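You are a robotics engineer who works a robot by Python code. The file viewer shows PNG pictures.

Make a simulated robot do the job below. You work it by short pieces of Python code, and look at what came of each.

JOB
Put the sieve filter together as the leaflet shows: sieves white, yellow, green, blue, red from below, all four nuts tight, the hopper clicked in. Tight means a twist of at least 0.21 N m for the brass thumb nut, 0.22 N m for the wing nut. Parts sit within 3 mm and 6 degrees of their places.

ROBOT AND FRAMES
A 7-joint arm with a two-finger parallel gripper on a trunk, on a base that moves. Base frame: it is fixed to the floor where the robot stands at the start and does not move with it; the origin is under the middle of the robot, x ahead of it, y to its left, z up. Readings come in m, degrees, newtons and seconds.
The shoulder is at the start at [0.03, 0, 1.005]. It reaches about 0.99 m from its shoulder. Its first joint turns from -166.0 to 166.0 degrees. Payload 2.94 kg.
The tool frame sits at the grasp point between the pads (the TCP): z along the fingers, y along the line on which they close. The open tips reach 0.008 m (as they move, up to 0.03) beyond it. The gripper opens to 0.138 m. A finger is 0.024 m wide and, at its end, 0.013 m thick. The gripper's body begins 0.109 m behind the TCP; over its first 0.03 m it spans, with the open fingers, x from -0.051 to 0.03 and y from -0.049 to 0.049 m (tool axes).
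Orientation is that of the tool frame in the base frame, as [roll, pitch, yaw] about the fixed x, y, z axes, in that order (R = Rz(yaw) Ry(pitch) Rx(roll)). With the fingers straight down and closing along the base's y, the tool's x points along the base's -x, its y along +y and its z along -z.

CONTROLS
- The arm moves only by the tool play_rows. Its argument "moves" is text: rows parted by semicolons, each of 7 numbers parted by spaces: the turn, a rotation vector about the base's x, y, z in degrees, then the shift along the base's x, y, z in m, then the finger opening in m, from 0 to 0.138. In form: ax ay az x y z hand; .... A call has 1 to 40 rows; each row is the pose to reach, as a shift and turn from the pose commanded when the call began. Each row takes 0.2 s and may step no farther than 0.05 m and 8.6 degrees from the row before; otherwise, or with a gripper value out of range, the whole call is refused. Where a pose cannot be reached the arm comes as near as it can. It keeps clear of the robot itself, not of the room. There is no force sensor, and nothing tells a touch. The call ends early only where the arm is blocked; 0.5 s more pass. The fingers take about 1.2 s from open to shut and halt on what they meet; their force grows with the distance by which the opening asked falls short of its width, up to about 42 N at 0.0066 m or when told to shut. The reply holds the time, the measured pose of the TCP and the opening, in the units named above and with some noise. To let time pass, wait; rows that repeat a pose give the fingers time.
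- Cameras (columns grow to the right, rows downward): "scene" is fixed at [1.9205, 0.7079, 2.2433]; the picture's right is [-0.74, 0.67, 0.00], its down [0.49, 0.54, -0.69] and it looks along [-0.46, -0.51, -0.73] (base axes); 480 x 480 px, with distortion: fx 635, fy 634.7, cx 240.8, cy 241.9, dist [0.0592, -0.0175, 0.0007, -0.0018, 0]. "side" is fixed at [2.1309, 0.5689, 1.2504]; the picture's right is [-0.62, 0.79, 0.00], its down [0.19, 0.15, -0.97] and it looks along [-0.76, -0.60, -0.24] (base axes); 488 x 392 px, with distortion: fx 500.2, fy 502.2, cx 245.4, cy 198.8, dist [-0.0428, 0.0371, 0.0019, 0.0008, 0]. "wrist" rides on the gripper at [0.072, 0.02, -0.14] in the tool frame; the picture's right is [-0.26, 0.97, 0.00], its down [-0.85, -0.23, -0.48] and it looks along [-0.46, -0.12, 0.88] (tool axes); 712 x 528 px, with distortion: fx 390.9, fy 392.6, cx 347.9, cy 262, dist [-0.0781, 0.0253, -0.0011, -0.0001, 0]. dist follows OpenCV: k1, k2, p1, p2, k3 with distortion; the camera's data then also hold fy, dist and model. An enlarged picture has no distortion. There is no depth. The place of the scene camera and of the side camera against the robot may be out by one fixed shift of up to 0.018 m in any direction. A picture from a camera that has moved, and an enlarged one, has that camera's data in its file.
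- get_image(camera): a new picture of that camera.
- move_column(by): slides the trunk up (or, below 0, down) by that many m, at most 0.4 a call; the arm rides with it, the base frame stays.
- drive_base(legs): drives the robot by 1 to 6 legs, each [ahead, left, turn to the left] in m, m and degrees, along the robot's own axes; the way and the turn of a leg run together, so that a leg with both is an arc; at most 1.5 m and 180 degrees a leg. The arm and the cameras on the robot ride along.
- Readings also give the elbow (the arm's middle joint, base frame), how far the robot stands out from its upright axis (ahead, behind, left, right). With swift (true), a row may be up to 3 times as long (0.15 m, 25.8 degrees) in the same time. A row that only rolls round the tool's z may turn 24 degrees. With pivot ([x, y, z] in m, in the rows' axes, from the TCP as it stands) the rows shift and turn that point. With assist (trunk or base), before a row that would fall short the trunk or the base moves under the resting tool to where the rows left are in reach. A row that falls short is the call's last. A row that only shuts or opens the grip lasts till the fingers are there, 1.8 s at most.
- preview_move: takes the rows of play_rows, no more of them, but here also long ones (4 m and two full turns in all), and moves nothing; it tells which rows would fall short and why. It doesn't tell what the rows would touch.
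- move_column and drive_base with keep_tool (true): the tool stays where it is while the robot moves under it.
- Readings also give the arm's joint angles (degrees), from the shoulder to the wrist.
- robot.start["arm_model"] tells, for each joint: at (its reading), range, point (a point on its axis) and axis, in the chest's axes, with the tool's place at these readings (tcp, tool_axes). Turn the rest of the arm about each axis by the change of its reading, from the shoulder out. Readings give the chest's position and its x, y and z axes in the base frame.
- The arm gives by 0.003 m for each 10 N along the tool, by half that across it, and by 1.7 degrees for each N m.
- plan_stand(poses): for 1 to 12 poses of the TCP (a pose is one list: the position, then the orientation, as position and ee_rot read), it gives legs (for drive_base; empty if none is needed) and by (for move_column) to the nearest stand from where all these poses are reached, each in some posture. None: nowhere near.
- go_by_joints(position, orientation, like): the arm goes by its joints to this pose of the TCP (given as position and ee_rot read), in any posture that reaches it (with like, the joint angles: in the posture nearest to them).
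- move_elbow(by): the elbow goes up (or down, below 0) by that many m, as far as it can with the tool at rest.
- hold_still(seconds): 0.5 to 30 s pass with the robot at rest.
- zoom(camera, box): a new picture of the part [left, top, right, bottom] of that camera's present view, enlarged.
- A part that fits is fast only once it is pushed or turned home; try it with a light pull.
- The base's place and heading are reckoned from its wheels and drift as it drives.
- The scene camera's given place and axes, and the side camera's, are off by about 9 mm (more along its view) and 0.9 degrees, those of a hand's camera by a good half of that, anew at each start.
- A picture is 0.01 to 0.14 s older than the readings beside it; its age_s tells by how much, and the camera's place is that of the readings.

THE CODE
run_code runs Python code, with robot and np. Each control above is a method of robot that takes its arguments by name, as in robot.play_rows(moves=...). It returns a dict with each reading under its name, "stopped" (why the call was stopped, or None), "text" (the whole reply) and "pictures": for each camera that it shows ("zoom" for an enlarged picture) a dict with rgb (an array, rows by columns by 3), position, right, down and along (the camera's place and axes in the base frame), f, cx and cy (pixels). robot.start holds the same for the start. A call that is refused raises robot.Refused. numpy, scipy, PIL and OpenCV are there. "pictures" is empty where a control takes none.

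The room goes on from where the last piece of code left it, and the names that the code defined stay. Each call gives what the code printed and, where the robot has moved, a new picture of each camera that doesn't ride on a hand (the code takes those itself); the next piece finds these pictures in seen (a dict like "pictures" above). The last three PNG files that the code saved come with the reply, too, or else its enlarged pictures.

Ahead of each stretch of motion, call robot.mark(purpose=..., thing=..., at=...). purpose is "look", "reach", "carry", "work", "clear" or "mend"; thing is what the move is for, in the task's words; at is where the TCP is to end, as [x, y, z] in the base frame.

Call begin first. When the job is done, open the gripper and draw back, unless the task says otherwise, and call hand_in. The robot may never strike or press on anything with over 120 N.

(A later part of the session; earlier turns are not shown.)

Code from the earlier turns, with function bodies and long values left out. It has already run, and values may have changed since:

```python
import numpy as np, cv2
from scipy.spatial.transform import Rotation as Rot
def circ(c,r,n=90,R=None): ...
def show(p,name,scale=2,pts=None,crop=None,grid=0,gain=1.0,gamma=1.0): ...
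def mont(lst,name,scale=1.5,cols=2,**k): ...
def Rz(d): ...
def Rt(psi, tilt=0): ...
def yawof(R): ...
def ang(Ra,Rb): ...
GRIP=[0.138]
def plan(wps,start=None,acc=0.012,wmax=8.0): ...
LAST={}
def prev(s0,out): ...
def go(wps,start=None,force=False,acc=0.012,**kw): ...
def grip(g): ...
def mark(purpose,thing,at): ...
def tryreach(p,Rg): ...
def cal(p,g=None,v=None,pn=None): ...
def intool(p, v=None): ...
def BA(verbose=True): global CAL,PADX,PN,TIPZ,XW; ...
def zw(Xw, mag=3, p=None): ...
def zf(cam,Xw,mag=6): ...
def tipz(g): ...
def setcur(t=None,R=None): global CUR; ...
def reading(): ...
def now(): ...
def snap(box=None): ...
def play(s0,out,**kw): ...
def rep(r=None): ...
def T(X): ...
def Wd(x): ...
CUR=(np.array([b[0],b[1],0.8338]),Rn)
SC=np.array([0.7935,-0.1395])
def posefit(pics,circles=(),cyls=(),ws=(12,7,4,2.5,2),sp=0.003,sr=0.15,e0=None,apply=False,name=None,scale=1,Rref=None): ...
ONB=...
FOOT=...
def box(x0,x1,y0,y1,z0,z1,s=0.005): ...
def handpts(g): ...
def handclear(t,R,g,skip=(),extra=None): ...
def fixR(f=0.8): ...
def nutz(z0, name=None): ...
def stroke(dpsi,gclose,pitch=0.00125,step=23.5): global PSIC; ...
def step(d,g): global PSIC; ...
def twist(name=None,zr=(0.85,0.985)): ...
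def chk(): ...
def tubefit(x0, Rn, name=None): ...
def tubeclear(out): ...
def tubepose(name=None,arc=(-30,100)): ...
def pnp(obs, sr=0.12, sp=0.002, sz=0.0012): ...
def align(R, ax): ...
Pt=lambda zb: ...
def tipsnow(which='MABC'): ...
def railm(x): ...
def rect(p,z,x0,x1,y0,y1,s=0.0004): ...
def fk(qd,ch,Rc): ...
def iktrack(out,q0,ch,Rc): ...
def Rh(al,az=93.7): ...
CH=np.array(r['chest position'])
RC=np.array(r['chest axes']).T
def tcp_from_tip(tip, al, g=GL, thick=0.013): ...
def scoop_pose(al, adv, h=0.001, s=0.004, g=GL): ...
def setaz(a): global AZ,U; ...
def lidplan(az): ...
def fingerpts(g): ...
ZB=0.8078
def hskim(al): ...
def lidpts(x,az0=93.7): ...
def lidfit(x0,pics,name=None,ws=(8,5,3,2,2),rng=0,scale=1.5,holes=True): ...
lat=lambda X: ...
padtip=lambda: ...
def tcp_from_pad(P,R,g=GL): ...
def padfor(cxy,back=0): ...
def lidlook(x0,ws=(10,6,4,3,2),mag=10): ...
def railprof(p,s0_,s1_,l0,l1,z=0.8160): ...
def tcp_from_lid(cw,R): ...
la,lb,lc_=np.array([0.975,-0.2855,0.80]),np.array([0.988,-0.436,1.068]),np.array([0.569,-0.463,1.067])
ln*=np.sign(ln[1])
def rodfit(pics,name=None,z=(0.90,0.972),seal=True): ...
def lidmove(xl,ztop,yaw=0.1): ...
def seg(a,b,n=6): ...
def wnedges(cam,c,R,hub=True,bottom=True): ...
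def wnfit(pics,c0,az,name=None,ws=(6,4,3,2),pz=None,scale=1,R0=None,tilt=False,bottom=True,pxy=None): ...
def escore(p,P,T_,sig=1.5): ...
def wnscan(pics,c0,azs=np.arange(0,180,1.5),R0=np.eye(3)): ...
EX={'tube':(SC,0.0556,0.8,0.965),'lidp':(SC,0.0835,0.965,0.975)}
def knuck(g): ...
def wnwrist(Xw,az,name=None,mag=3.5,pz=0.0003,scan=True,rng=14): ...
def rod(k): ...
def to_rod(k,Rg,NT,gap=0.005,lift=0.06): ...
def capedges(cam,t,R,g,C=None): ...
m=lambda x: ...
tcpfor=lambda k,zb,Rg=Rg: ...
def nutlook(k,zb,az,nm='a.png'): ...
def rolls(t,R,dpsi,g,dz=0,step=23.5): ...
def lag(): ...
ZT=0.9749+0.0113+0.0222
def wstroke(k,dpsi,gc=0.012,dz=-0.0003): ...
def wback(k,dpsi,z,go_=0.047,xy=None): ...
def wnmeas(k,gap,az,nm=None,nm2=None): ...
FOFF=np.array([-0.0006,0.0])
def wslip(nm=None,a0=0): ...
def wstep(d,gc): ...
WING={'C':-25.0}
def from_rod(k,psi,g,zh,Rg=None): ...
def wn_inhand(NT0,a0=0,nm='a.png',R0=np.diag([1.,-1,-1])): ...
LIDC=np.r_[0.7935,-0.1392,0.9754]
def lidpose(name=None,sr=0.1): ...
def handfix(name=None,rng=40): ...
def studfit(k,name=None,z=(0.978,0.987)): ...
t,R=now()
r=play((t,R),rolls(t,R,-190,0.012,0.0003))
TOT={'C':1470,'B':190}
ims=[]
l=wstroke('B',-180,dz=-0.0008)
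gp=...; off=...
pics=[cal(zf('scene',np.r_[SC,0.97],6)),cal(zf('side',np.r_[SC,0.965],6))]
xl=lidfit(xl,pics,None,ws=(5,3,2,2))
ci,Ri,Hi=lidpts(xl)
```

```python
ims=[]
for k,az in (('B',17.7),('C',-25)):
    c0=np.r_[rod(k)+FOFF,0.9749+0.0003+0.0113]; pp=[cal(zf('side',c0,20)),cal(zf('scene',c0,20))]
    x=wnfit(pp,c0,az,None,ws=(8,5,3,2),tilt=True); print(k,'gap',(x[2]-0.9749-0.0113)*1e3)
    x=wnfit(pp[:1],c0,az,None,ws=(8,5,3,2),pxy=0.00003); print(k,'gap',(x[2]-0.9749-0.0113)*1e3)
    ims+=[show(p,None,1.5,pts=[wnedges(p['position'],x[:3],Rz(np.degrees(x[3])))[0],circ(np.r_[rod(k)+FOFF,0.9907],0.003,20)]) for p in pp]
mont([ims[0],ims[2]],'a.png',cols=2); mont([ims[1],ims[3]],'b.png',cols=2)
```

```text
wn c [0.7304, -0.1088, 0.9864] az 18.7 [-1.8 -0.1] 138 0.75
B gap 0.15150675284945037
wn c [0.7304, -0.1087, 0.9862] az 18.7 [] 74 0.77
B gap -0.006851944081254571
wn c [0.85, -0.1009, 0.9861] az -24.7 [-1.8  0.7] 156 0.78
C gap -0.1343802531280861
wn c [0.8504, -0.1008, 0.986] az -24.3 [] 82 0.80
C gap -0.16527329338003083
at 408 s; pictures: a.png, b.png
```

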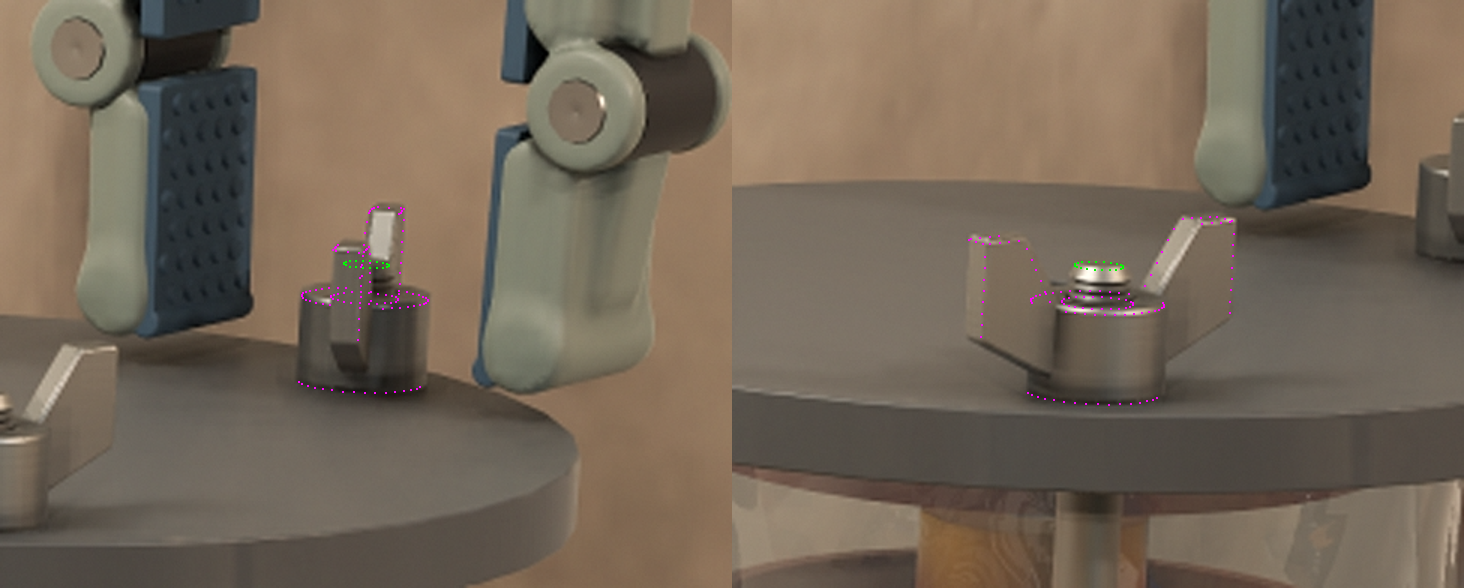

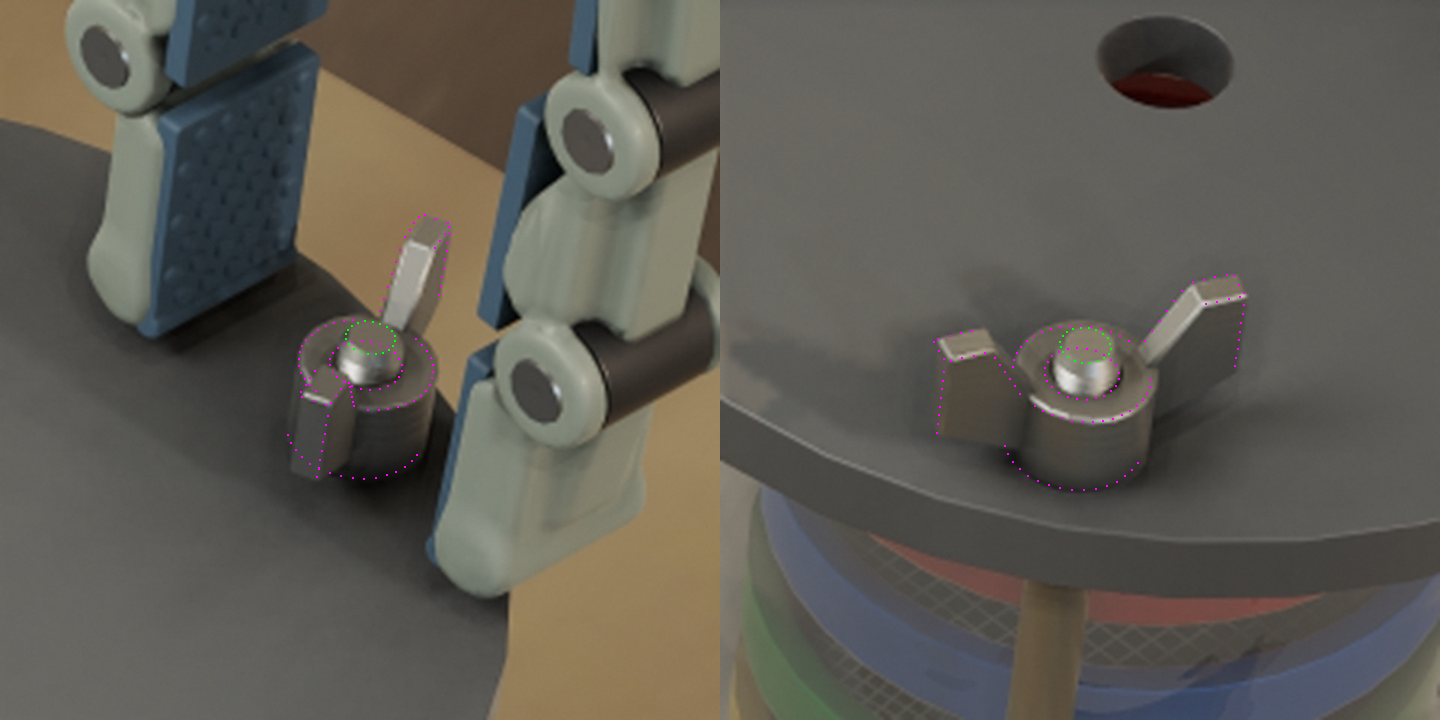

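```python
WING['B']=18.2; EX['nutB']=(rod('B'),0.02,0.975,0.9965)
n3=np.array([1.1684,-0.4589,0.8187]); TAU=12.5; R3=Rt(79.7,TAU); G3=0.052
def g3pose(n,R,back=0):
    # tool axis through the wing tips' middle; fingertip line 5 mm above the nut's base
    a=np.array(n)+[0,0,0.003]; return a+R[:,2]*(0.0093/np.cos(np.radians(TAU))-0.030-back)
pg=g3pose(n3,R3); ph=g3pose(n3,R3,0.028)
for g in (0.05,0.052,0.056): print(g,handclear(pg,R3,g,skip=('wn3',)),handclear(ph,R3,g,skip=('wn3',)),min((P@R3.T+pg)[:,2].min() for P in handpts(g).values())-ZB)
t,R=now()
wps=[dict(p=[t[0],t[1],1.055],v=0.03,b=0.018),dict(p=[0.90,-0.15,1.055],R=Rt(140,2),g=G3,gat=0.5,b=0.06),dict(p=[1.08,-0.30,0.99],R=Rt(95,8),b=0.07),dict(p=g3pose(n3,R3,0.085),R=R3,b=0.035),dict(p=ph,v=0.025)]
s0,out=plan(wps); tx=prev(s0,out); print(len(out),tx); print(tryreach(pg,R3))
cl=[handclear(x,Rw,g,extra=EX) for x,Rw,g in out]; print(cl)
def leafclear(out):
    b=9
    for x,Rw,g in out:
        P=np.vstack(list(handpts(g).values()))@Rw.T+x; m_=(P[:,0]<1.01)&(P[:,2]<1.09)
        if m_.any(): b=min(b,((P[m_]-la)@ln).min())
    return b
print('leaflet',leafclear(out)); print(np.round(iktrack(out,LAST['r']['joint angles'],CH,RC)[-1],2))
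```

```text
0.05 (0.0011, 'finger+', 'hop') (0.0031, 'finger+', 'hop') 0.0021288296706379883
0.052 (0.0005, 'finger+', 'hop') (0.0026, 'finger+', 'hop') 0.0021998795843515273
0.056 (-0.0005, 'finger+', 'hop') (0.0016, 'finger+', 'hop') 0.0023897563652084397
21 every row is in reach
every row is in reach
[(0.0032, 'finger-', 'nutB'), (0.013, 'finger-', 'nutB'), (0.0286, 'finger+', 'nutB'), (0.0392, 'finger-', 'nutB'), (0.0285, 'finger+', 'nutC'), (0.028, 'finger+', 'nutC'), (0.0425, 'finger+', 'nutC'), (0.0474, 'finger-', 'lidp'), (0.0672, 'finger-', 'lidp'), (0.0969, 'finger-', 'lidp'), (0.1253, 'finger-', 'lidp'), (0.156, 'finger-', 'lidp'), (0.1552, 'finger+', 'hop'), (0.1155, 'finger+', 'hop'), (0.0788, 'finger+', 'hop'), (0.0471, 'finger+', 'hop'), (0.0195, 'finger+', 'hop'), (0.01, 'finger+', 'hop'), (0.0025, 'finger+', 'hop'), (0.0013, 'finger+', 'hop'), (0.0026, 'finger+', 'hop')]
leaflet 0.07693619387757676
[  4.    71.05 -14.16  40.97  11.22  56.95  13.56   0.06   1.16  -0.05   1.23   1.18  -0.39   1.13]
at 408 s; pictures: scene, side
```

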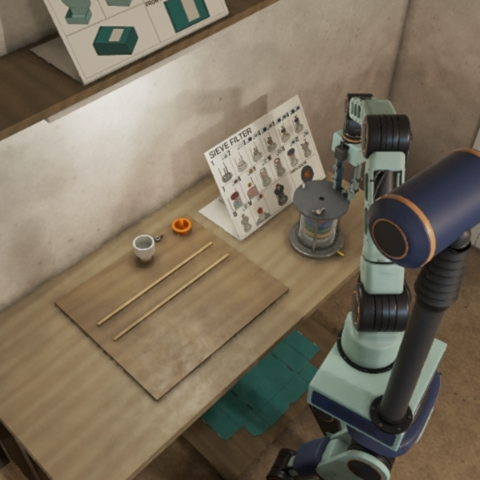

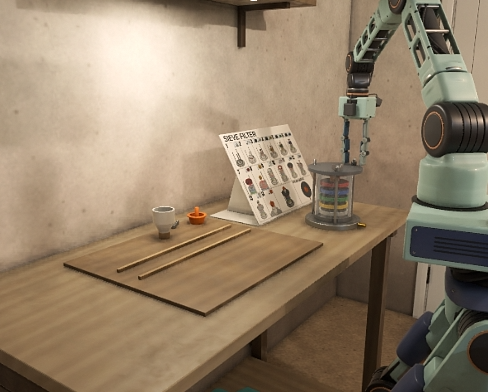

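```python
src='''
def handpts(g):
    tz=tipz(g); parts={}
    for s,n in((1,'+'),(-1,'-')):
        f=[box(-.012,.012,g/2,g/2+.0135,tz-.04,tz,0.003),box(-.012,.012,g/2,g/2+.018,tz-.076,tz-.04,0.003)]
        for zk,yk in ((tz-.038,.0133),(tz-.076,.015)):
            a=np.linspace(0,2*np.pi,24); f+=[np.c_[np.full(24,x),g/2+yk+.0088*np.cos(a),zk+.0088*np.sin(a)] for x in(-.0142,0,.0142)]
        k=np.array([0,g/2+.015,tz-.076]); pv=np.array([0,.036,-.108])
        for u in np.linspace(0,1,10):
            f.append(k+(pv-k)*u+np.array([[x,y,0] for x in(-.012,.012) for y in(-.014,.008)]))
        parts['finger'+n]=np.vstack(f)*[1,s,1]
    parts['body']=box(-.03,.03,-.049,.049,-.175,-.109)
    parts['backcam']=box(-.052,-.03,-.02,.02,-.16,-.112)
    parts['cam']=np.vstack([box(.055,.1,.0,.042,-.178,-.135),box(.03,.06,.0,.025,-.172,-.155)])
    a=np.linspace(0,2*np.pi,24)
    parts['wrist']=np.vstack([np.c_[r*np.cos(a),r*np.sin(a),np.full(24,z)] for z,r in((-.18,.034),(-.2,.034),(-.21,.04),(-.24,.042),(-.272,.055),(-.3,.052),(-.32,.03))])
    return parts
'''
open('lib12.py','a').write(src); exec(src)
FOOT['hop']=0.0305
def g3pose(n,R,back=0,ox=0.006):
    a=np.array(n)+[0,0,0.003]; p=a-R[:,0]*ox-R[:,2]*0.021
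    low=min((P@R.T+p)[:,2].min() for P in handpts(0.048).values()); p=p+R[:,2]*(low-ZB-0.002)/abs(R[2,2])
    return p-R[:,2]*back
for tau in (12,13,14):
  for ox in (0.0,0.004,0.007):
    R3=Rt(79.7,tau); pg=g3pose(n3,R3,0,ox)
    print(tau,ox,round(np.linalg.norm(pg-R3[:,2]*0.272-[1.0984,0.2934,1.1444]),4),min(handclear(g3pose(n3,R3,b,ox),R3,0.048,skip=('wn3',)) for b in (0,0.01,0.02,0.03,0.04,0.05,0.06)),np.round((n3-pg)@R3*1e3,1))
```

```text
12 0.0 0.6982 (0.0045, 'finger+', 'hop') [ 0.6  0.  23.2]
12 0.004 0.7021 (0.0077, 'finger+', 'hop') [ 4.6  0.  22.4]
12 0.007 0.705 (0.0102, 'finger+', 'hop') [ 7.6  0.  21.8]
13 0.0 0.6934 (0.0036, 'finger+', 'hop') [ 0.7 -0.  23.4]
13 0.004 0.6974 (0.0066, 'finger+', 'hop') [ 4.7  0.  22.5]
13 0.007 0.7003 (0.0091, 'finger+', 'hop') [ 7.7 -0.  21.8]
14 0.0 0.6887 (0.0026, 'finger+', 'hop') [ 0.7 -0.  23.6]
14 0.004 0.6927 (0.0055, 'finger+', 'hop') [ 4.7 -0.  22.6]
14 0.007 0.6956 (0.008, 'finger+', 'hop') [ 7.7 -0.  21.8]
at 408 s; pictures: none, as the robot has not moved
```

```python
TAU=12.5; R3=Rt(79.7,TAU); G3=0.048; pg=g3pose(n3,R3); side=np.array([-0.004,0,0])
ph=g3pose(n3,R3,0.03)+side*0.75
t,R=now()
wps=[dict(p=[t[0],t[1],1.055],v=0.03,b=0.018),dict(p=[0.90,-0.15,1.055],R=Rt(140,2),b=0.06),dict(p=[1.08,-0.31,0.99],R=Rt(95,8),b=0.07),dict(p=g3pose(n3,R3,0.09)+2*side,R=R3,b=0.035),dict(p=ph,v=0.022)]
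GRIP[0]=0.047; s0,out=plan(wps); cl=[handclear(x,Rw,g,extra=EX) for x,Rw,g in out]; print(min(cl[1:]),leafclear(out))
mark('reach','wing nut',pg); go(wps)
x=wnwrist(n3,169.7,'a.png',pz=1e-6,rng=35); print((x[:3]-n3)*1e3)
w=snap(); res=posefit([w],circles=[(XW['hop'],0.0303),(XW['hop'],0.0265),(XW['basket'],0.030),(n3,0.0082),(n3,0.0044)],ws=(8,5,3,2),name='b.png',scale=1.6,Rref=reading()[1],sr=0.1)
```

```text
(0.0105, 'finger+', 'wn3') 0.0818364037089645
t 413.0 cmd [ 1.166 -0.454  0.871] yaw 79.7 | read-cmd mm [ 1.8  0.7 -1.2] deg [-0.15  0.06 -0.11] gap 0.0472 q [4.7, 72.3, -13.7, 38.5, 10.6, 57.9, 13.7] chest 1.1443
wn c [1.1664, -0.456, 0.8187] az 170.4 [] 54 0.89
[-1.993  2.883 -0.   ]
posefit mm [ 1.39 -4.04 -1.73] deg [-0.15  0.01  0.17] n 212 inl 0.88
at 413 s; pictures: scene, side, a.png, b.png
```

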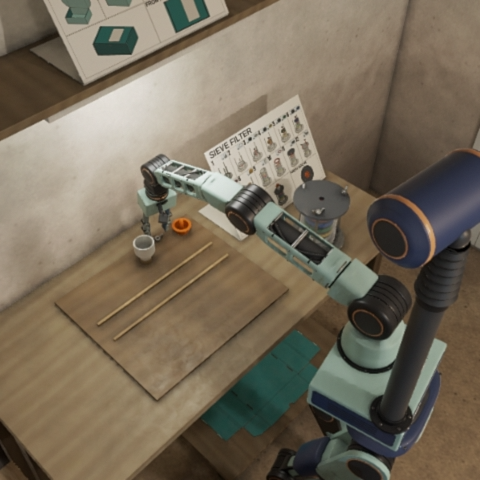

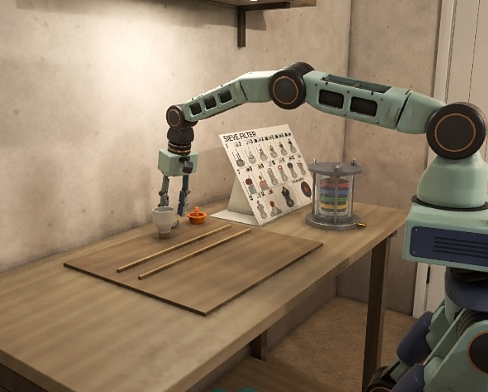

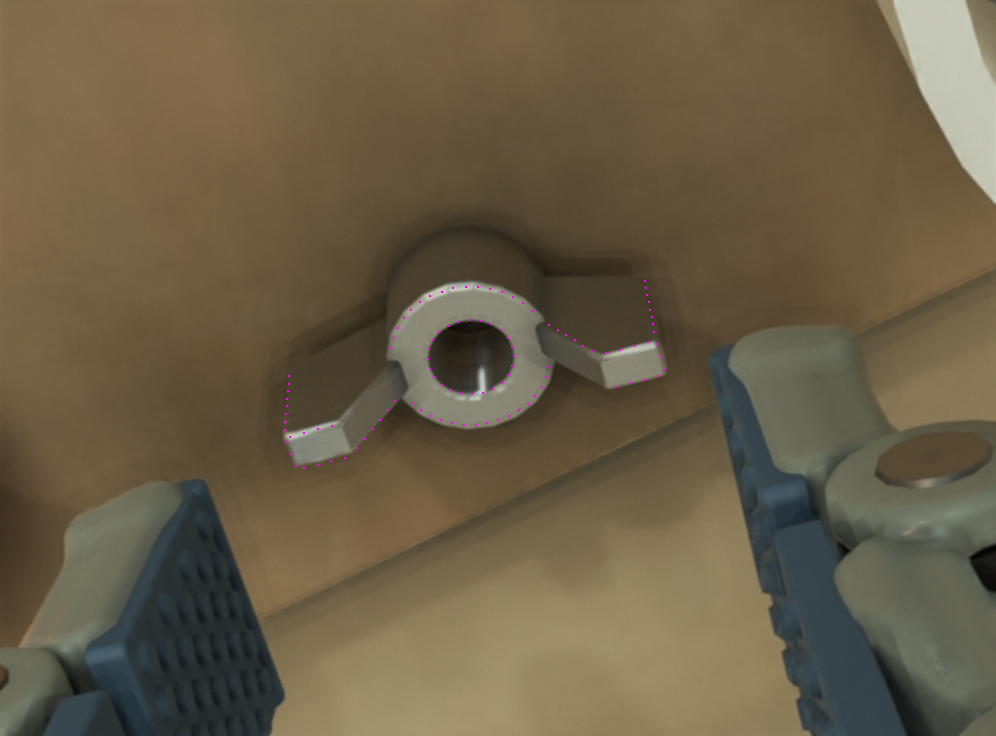

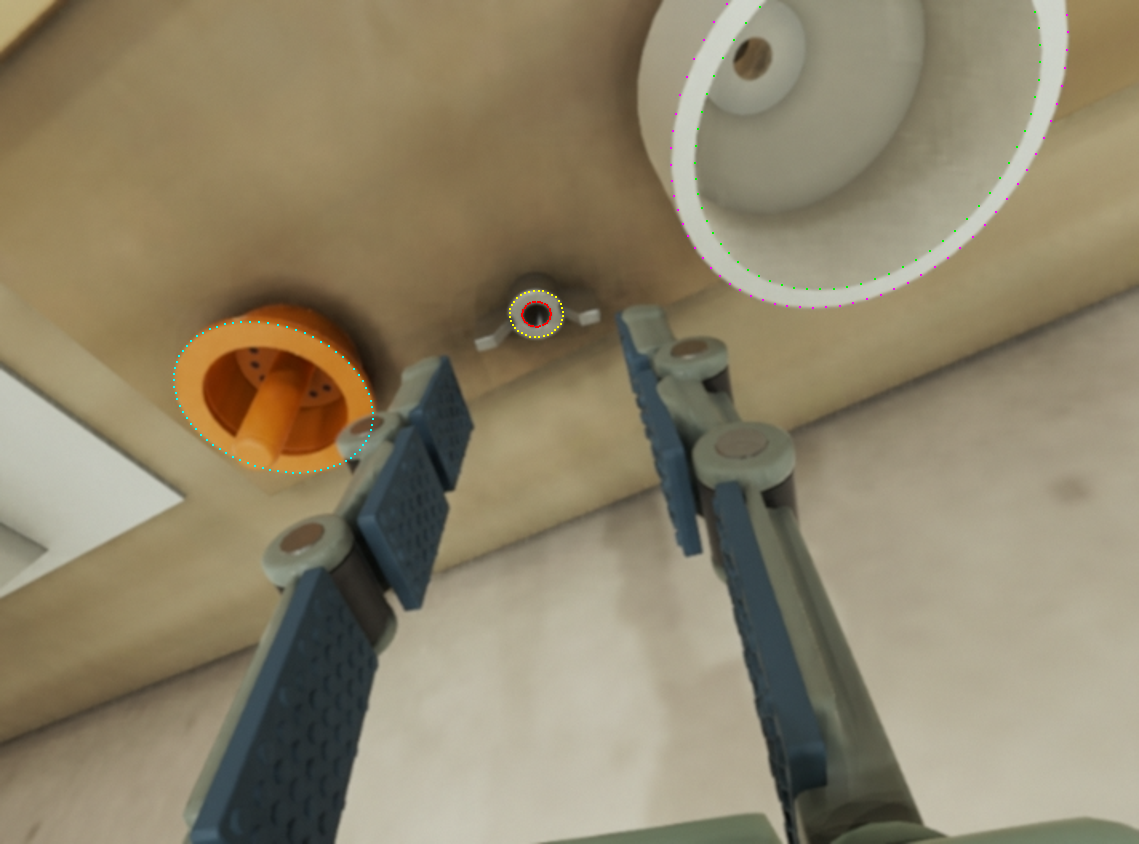

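```python
setcur(res[0],Rot.from_rotvec(0.7*np.radians(ang(CUR[1],res[1]))).as_matrix()@CUR[1])
R3=Rt(80.1,TAU); pg=g3pose(n3,R3)
go([dict(p=g3pose(n3,R3,0.018),R=R3,v=0.008,b=0.005),dict(p=pg,v=0.012)],acc=0.008); grip(0.0335)
NR0=CUR[1].T@Rz(170.1); NT0=T(n3)
p=intool(zw(n3,4)); xi=wnfit([p],NT0,0,'a.png',ws=(10,6,4,3,2),pz=1e-6,R0=NR0,bottom=True,scale=1.3); print(NT0*1e3)
xi2=wnfit([p],xi[:3],0,None,ws=(4,3,2),pz=1e-6,R0=NR0,bottom=True,tilt=True)
```

```text
t 414.3 cmd [ 1.168 -0.461  0.842] yaw 80.1 | read-cmd mm [1.4 4.6 2.3] deg [-0.35  0.04 -0.29] gap 0.0472 q [5.0, 75.5, -13.5, 36.3, 10.6, 56.7, 14.0] chest 1.1443
t 415.2 cmd [ 1.168 -0.461  0.842] yaw 80.1 | read-cmd mm [0.1 3.2 1.1] deg [ 0.12 -0.3   0.13] gap 0.038 q [5.4, 76.0, -13.1, 35.2, 10.8, 57.6, 13.3] chest 1.1443
wn c [0.0062, 0.0001, 0.022] az 1.9 [] 65 0.74
[ 6.649  0.    21.998]
wn c [0.0062, 0.0002, 0.022] az 2.0 [2.5 2.1] 74 0.77
at 415 s; pictures: scene, side, a.png
```

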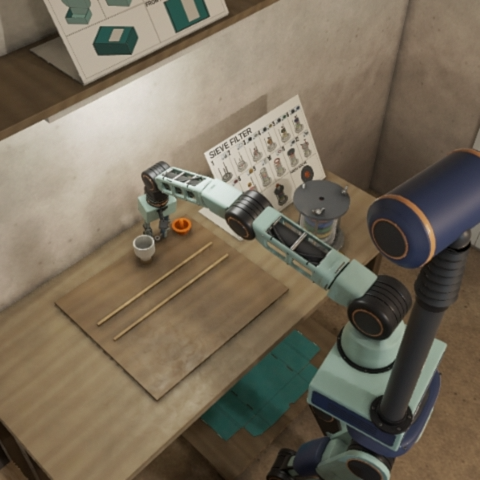

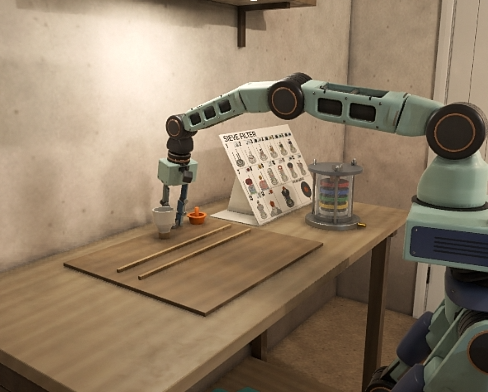

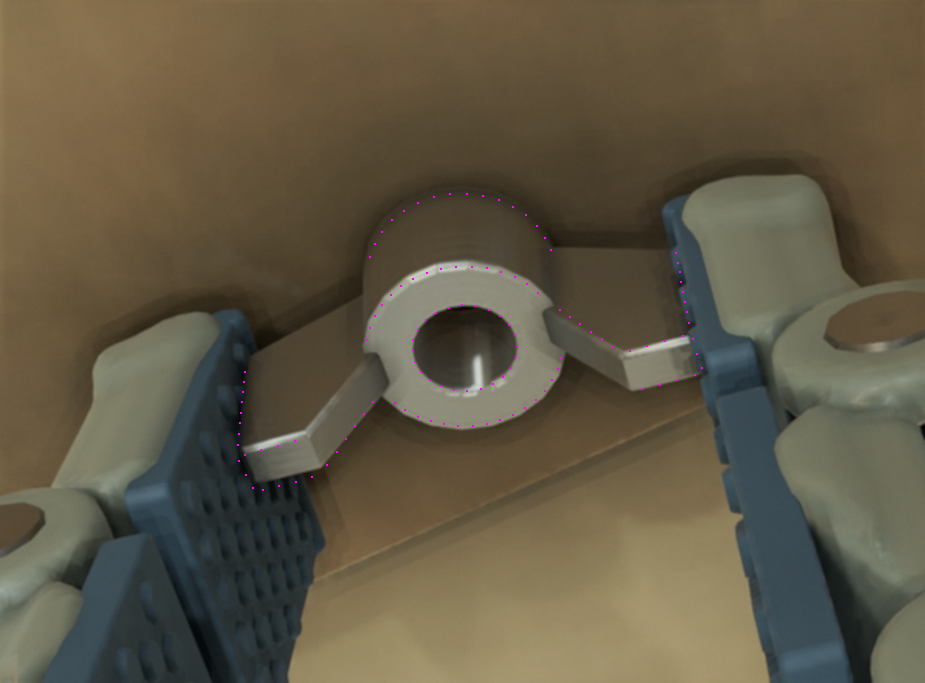

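```python
NT=xi[:3].copy(); ONB.discard('wn3'); t,R=now(); COR=np.array([0.0014,-0.004,-0.0017])
Rg=Rt(85,TAU); h=np.r_[rod('A'),0.9907+0.005+0.0113]-Rg@NT+COR
wps=[dict(p=t-R[:,2]*0.09+[-0.008,0,0],v=0.025,b=0.035),dict(p=[1.07,-0.31,1.0],b=0.06),dict(p=[0.92,-0.225,1.06],R=Rg,b=0.06),dict(p=h+[0,0,0.02],b=0.018),dict(p=h,v=0.02)]
s0,out=plan(wps); cl=[handclear(x,Rw,0.038,extra=EX) for x,Rw,g in out]; print(len(out),min(cl),leafclear(out))
mark('carry','wing nut',h-[0,0,0.016]); go(wps); setcur(CUR[0]-COR)
th,Rr=handfix('a.png'); sA=studfit('A')
p=intool(zw(Wd(NT),4)); xi=wnfit([p],NT,2,None,ws=(5,3,2),pz=1e-6,R0=NR0,bottom=True)
c0=th+Rr@NT; print('nut by caps - stud',np.round((c0[:2]-sA)*1e3,2),c0[2])
pp=[cal(zf('scene',c0-[0,0,0.008],14)),cal(zf('side',c0-[0,0,0.008],14))]
xf=wnfit(pp,c0,177,'b.png',ws=(6,4,3,2),scale=1.6); print('nut fit - stud',np.round((xf[:2]-sA)*1e3,2))
show(cal(zw(Wd(NT)-[0,0,0.015],3.5)),'c.png',1.4,pts=[circ(np.r_[rod('A'),0.9907],0.003,20),circ(np.r_[rod('A'),0.975],0.005,20)])
```

```text
18 (0.0119, 'finger+', 'hop') 0.07970848669312212
t 419.3 cmd [ 0.799 -0.214  1.028] yaw 85.0 | read-cmd mm [0.4 3.8 3. ] deg [ 0.22 -0.12  0.01] gap 0.038 q [38.6, 31.1, -15.0, 88.9, 17.9, 51.4, -40.2] chest 1.1444
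hand by caps - CUR [ 0.3  -1.07  0.72] 72 0.79
stud - rod() [1.53 1.52] r 3.52 64 0.95
wn c [0.0063, 0.0001, 0.022] az 2.1 [] 57 0.77
nut by caps - stud [-1.19 -2.5 ] 1.0077247458143797
wn c [0.7973, -0.209, 1.007] az 176.7 [] 149 0.79
nut fit - stud [-2.13 -1.9 ]
at 419 s; pictures: scene, side, a.png, b.png, c.png
```

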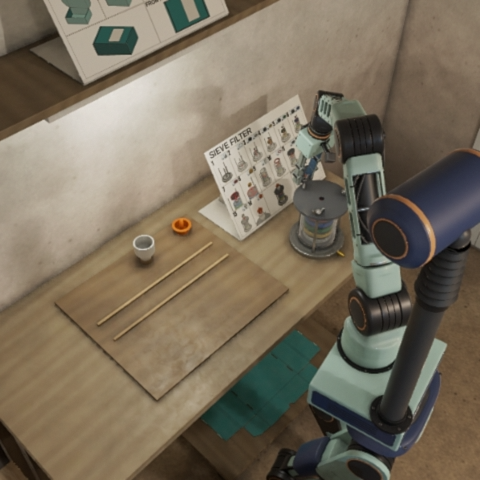

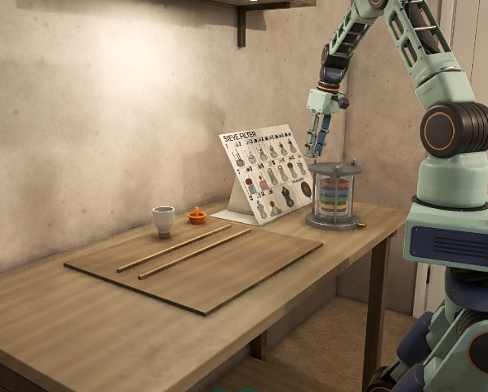

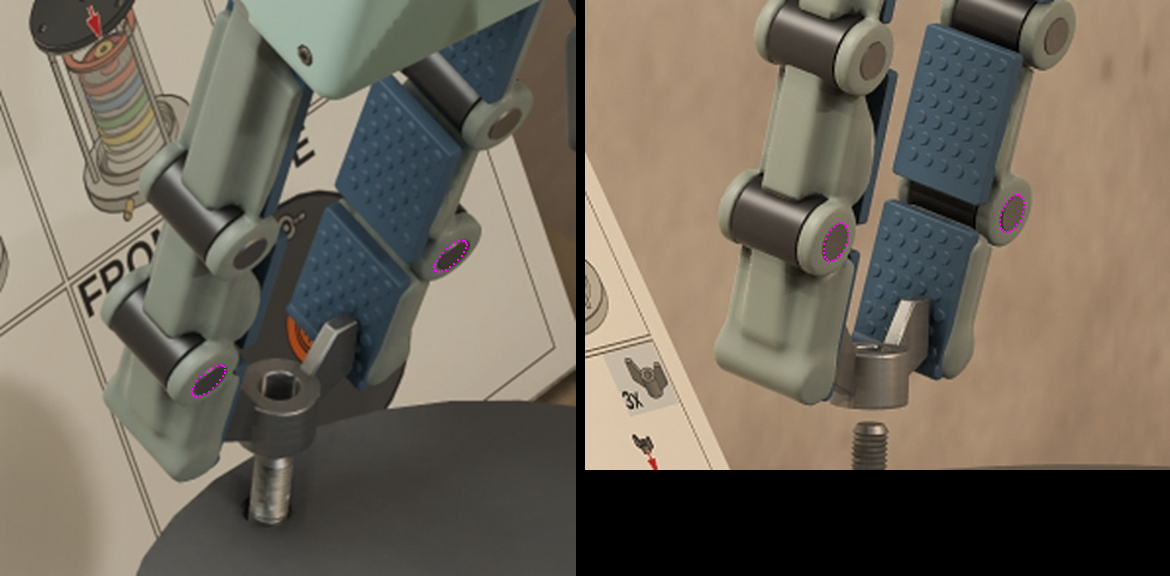

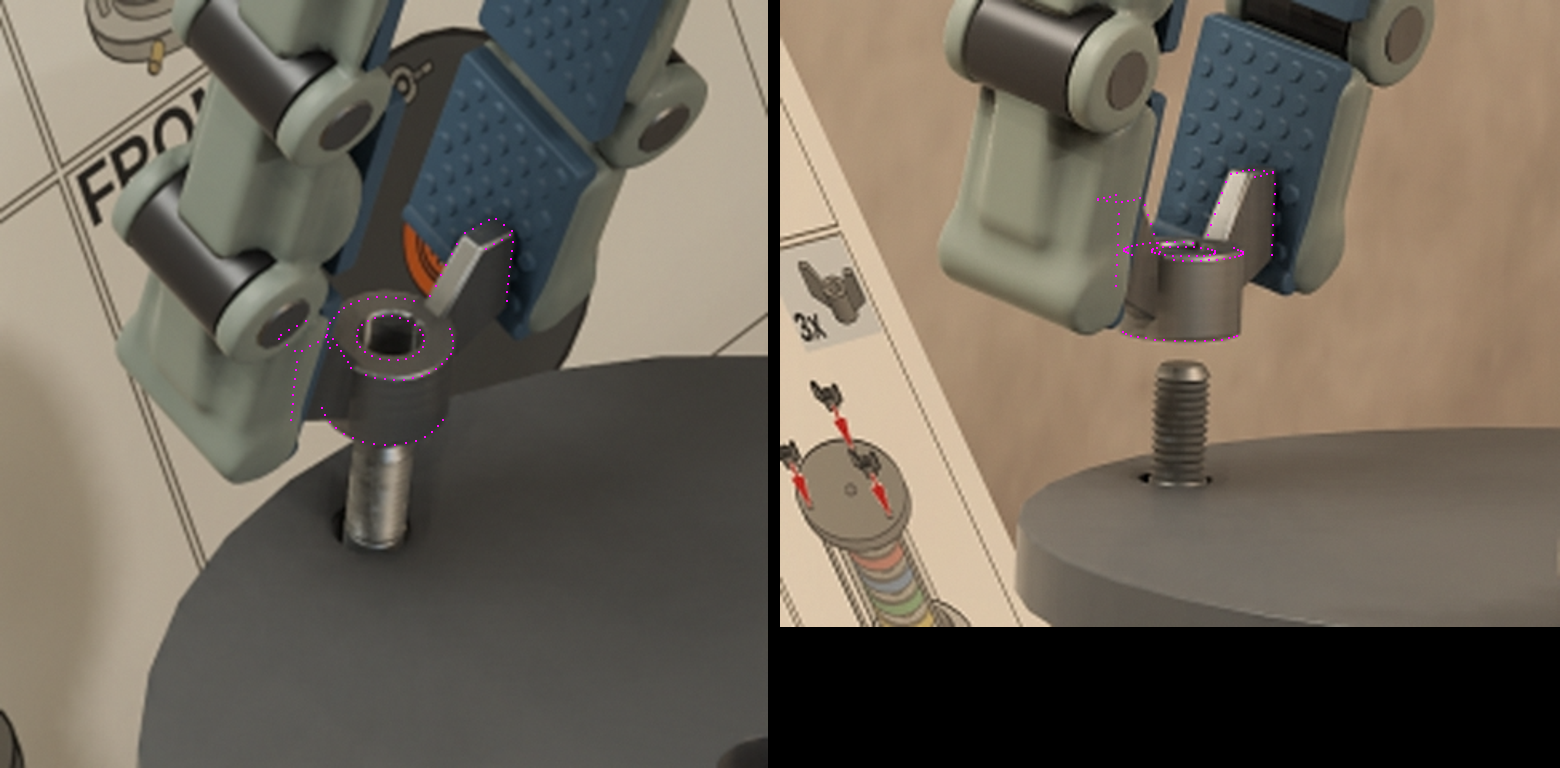

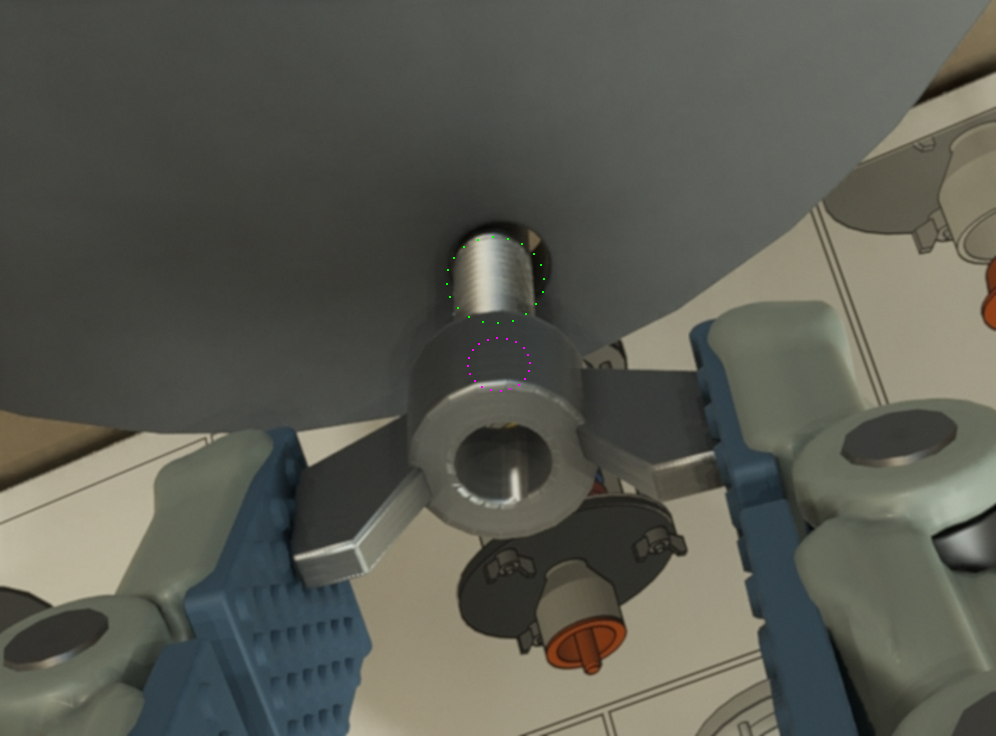

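```python
nc=Wd(NT); setcur(CUR[0]+np.r_[rod('A')+[0.0004,-0.0009],1.0073]-nc); fixR(0.7)
go([dict(p=tcpfor('A',0.9935,Rg),R=Rg,v=0.003,b=0.001),dict(p=tcpfor('A',0.9749+0.0046,Rg),v=0.004)],acc=0.006)
xf=nutlook('A',0.9749+0.005,177)
p=zw(Wd(NT),4); show(p,'b.png',1.2)
```

```text
t 420.6 cmd [ 0.798 -0.21   1.014] yaw 85.0 | read-cmd mm [1.7 1.2 2.5] deg [-0.28  0.04 -0.07] gap 0.038 q [39.0, 31.9, -14.5, 90.4, 18.7, 48.7, -41.0] chest 1.1445
wn c [0.7972, -0.2083, 0.9912] az 176.4 [] 146 0.75
gap under nut mm 4.99
at 421 s; pictures: scene, side, a.png, b.png
```

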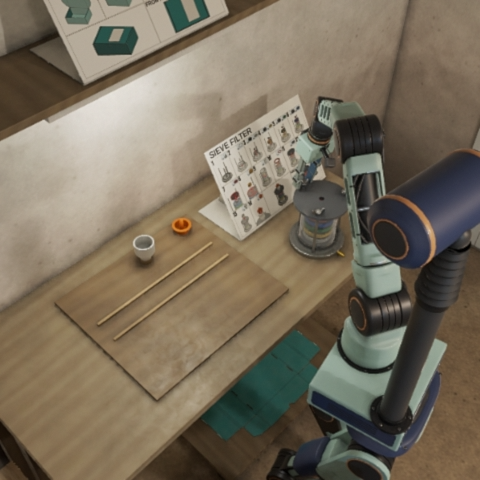

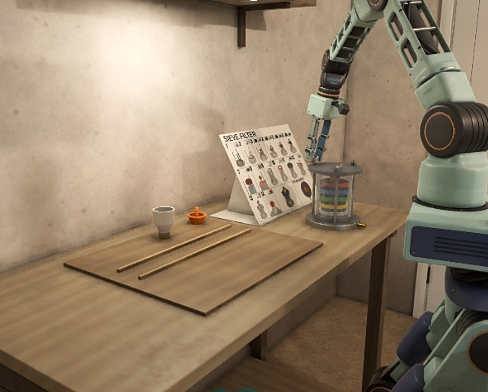

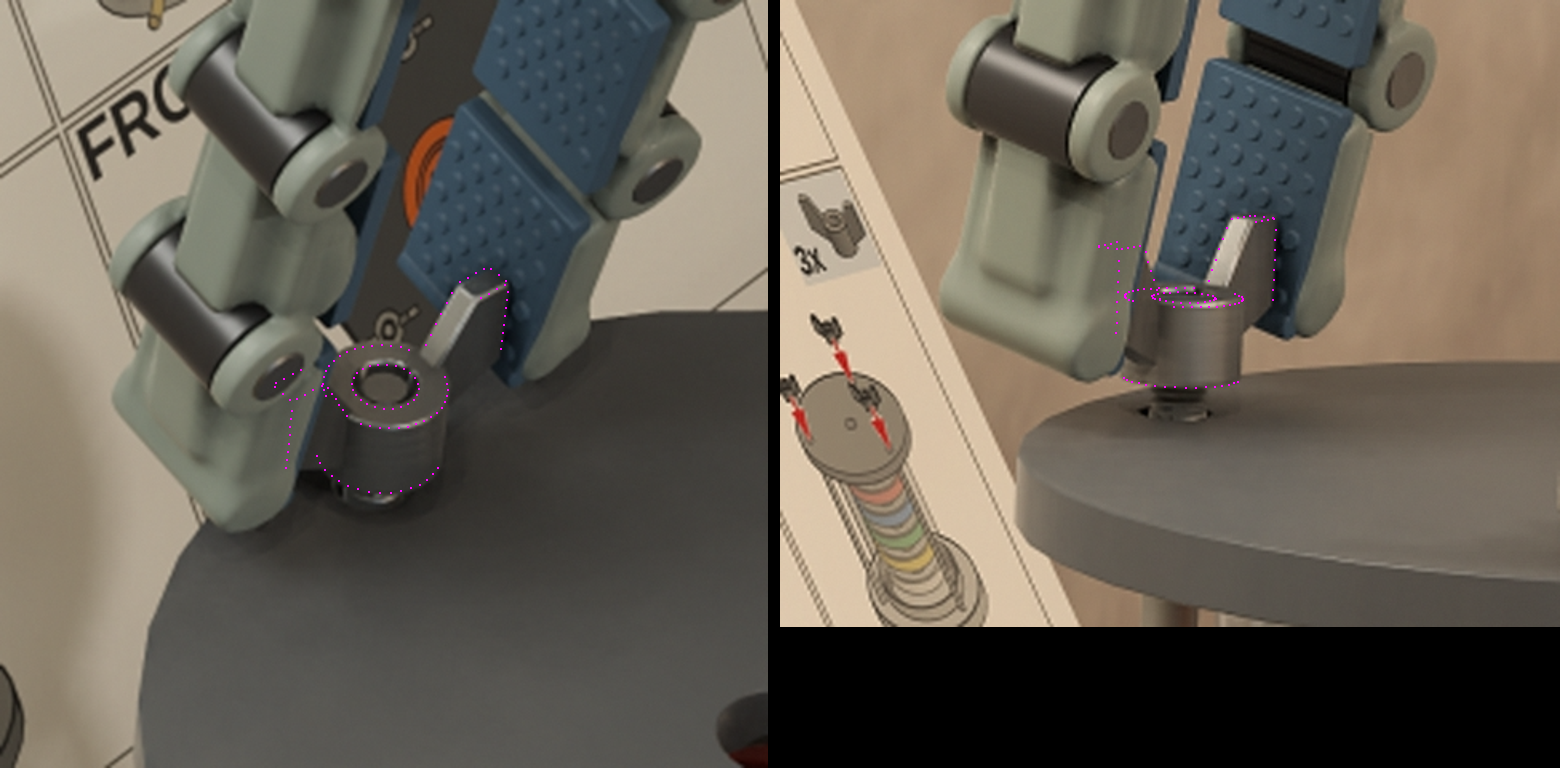

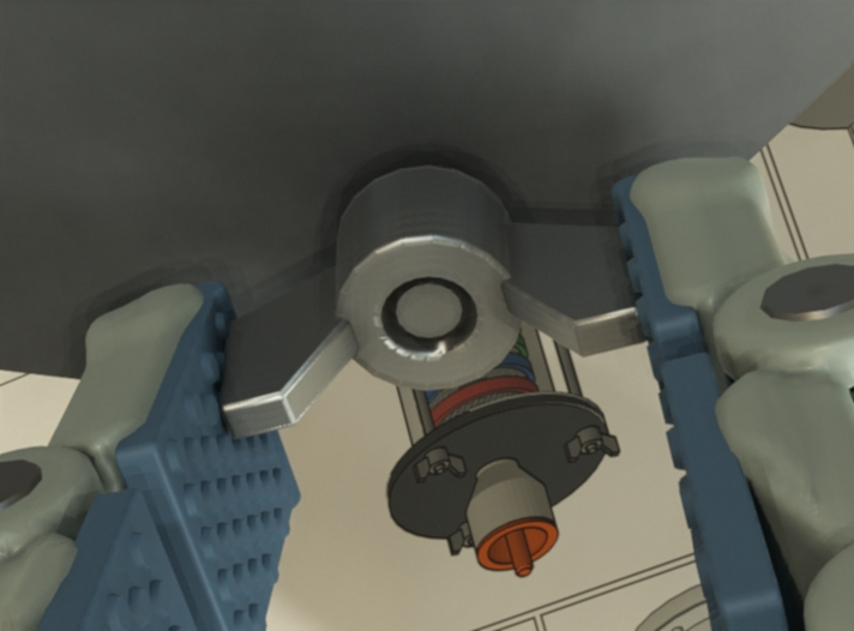

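```python
print('t',LAST['r']['t'],'CUR',CUR[0],yawof(CUR[1]),'read-cmd',(reading()[0]-CUR[0])*1e3)
wps=[dict(p=np.r_[rod('A'),ZT+0.003],R=Rt(176.5))]
GRIP[0]=0.052; s0,out=plan(wps); GRIP[0]=0.0335
EXA=dict(EX,nutA=(rod('A'),0.0193,0.98,1.001))
cl=[handclear(x,Rw,0.052,skip=('rodA',),extra=EXA) for x,Rw,g in out]; tx=prev(s0,out); print(len(out),min(cl),tx)
if min(cl)[0]>0.002 and tx.startswith('every'):
    mark('work','wing nut',np.r_[rod('A'),1.008]); grip(0.052); go(wps)
    gp,az,off=wnmeas('A',0.005,176.5,'a.png','b.png')
    th,Rr=handfix()
```

```text
t 420.6 CUR [ 0.798 -0.21   1.014] 85.0 read-cmd [1.721 1.21  2.467]
15 (0.0048, 'finger+', 'lidp') every row is in reach
t 421.4 cmd [ 0.798 -0.21   1.014] yaw 85.0 | read-cmd mm [ 0.6  1.9 -1.4] deg [-0.28  0.14 -0.18] gap 0.0517 q [39.0, 32.0, -14.5, 90.6, 18.7, 48.4, -41.1] chest 1.1444
t 424.8 cmd [ 0.798 -0.209  1.011] yaw 176.5 | read-cmd mm [1.2 0.2 0. ] deg [-0.01 -0.33 -0.19] gap 0.0517 q [48.7, 39.2, 3.0, 76.3, -1.9, 64.7, -116.2] chest 1.1444
wn c [0.7973, -0.2087, 0.9913] az 175.5 [] 88 0.74
wn c [0.7993, -0.2085, 0.9913] az 174.5 [] 65 0.86
  gap under nut mm 5.07 wings 174.5 wrist sees it off by [1.41 0.17]
hand by caps - CUR [-7.41  3.26 -2.8 ] 42 0.74
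at 425 s; pictures: scene, side, a.png, b.png
```

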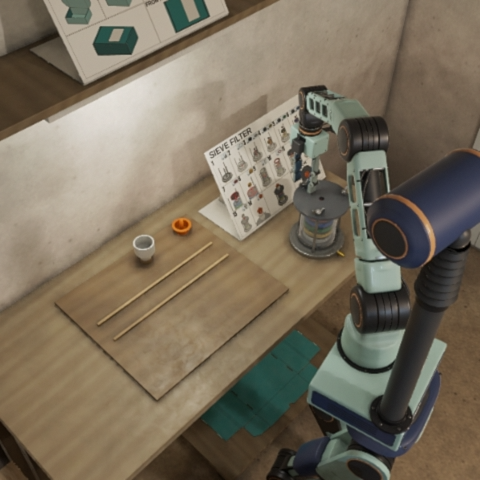

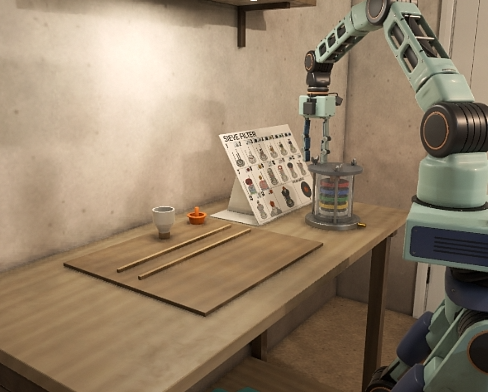

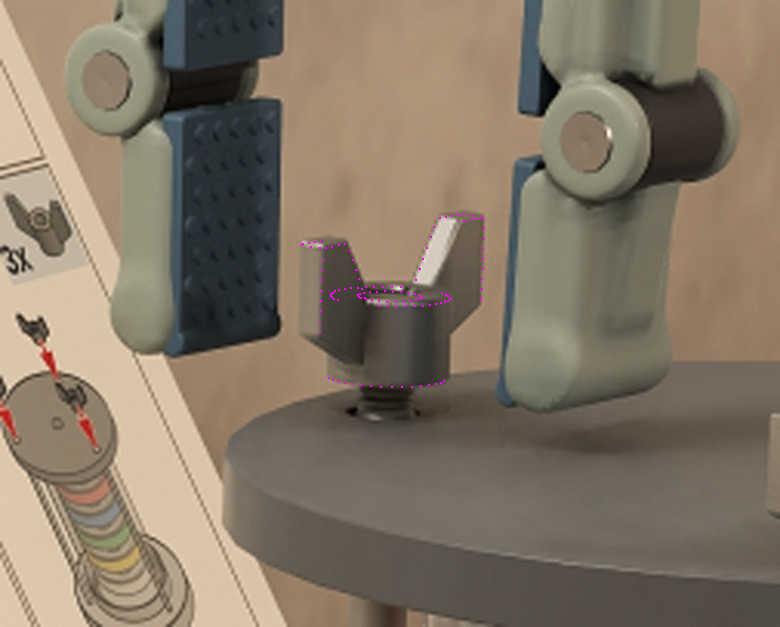

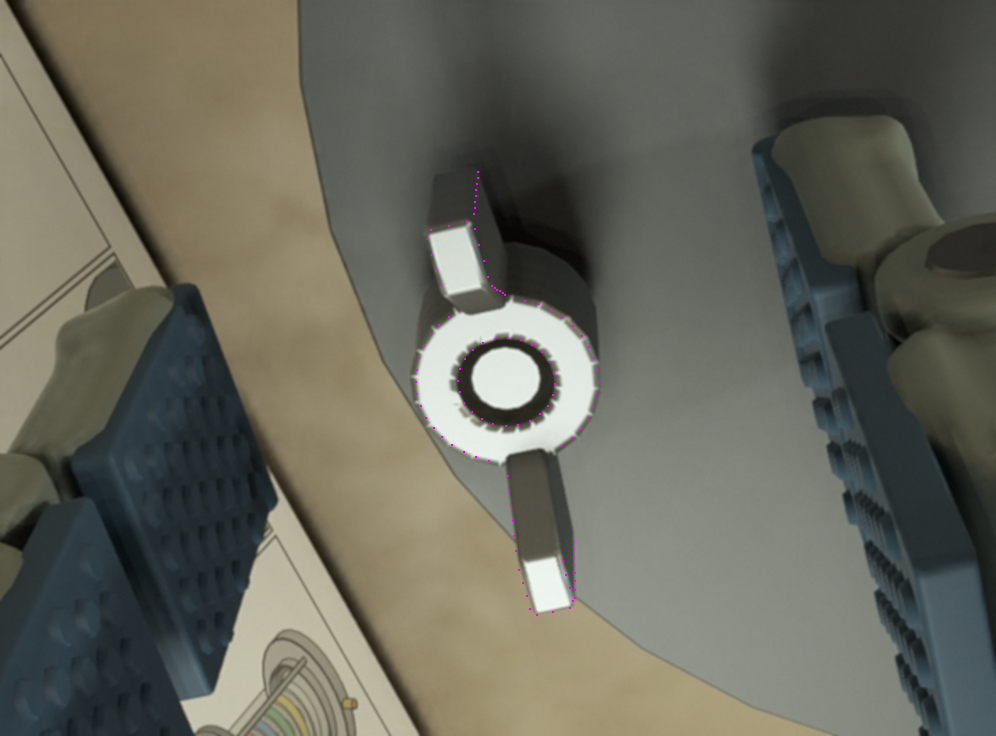

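```python
setcur(CUR[0]+[-0.0010,-0.0002,0]); fixR(0.5)
t,R=now(); t1=np.r_[rod('A'),t[2]]; R1=Rt(175.5)
out=[(t1,R1,0.036),(t1,R1,0.012)]+[(t1+[0,0,-0.001-0.0005*(i+1)/8],Rz(-22.5*(i+1))@R1,0.012) for i in range(8)]
print(prev((t,R),out)); r=play((t,R),out); rep(r); TOT['B']=1426; TOT['A']=180
wback('A',180,ZT+0.0015,xy=rod('A')); gp,az,off=wnmeas('A',0.0044,175.5,'a.png','b.png')
```

```text
every row is in reach
t 427.7 cmd [ 0.798 -0.209  1.01 ] yaw -4.5 | read-cmd mm [-0.2  1.7  0.5] deg [-0.2   0.22 -0.7 ] gap 0.017 q [24.6, 43.8, -36.6, 76.9, 26.4, 67.6, 47.4] chest 1.1451
wn c [0.7973, -0.2088, 0.9907] az 175.0 [] 79 0.76
wn c [0.7974, -0.2086, 0.9907] az 174.0 [] 57 0.89
  gap under nut mm 4.49 wings 174.0 wrist sees it off by [-0.5   0.05]
at 430 s; pictures: scene, side, a.png, b.png
```

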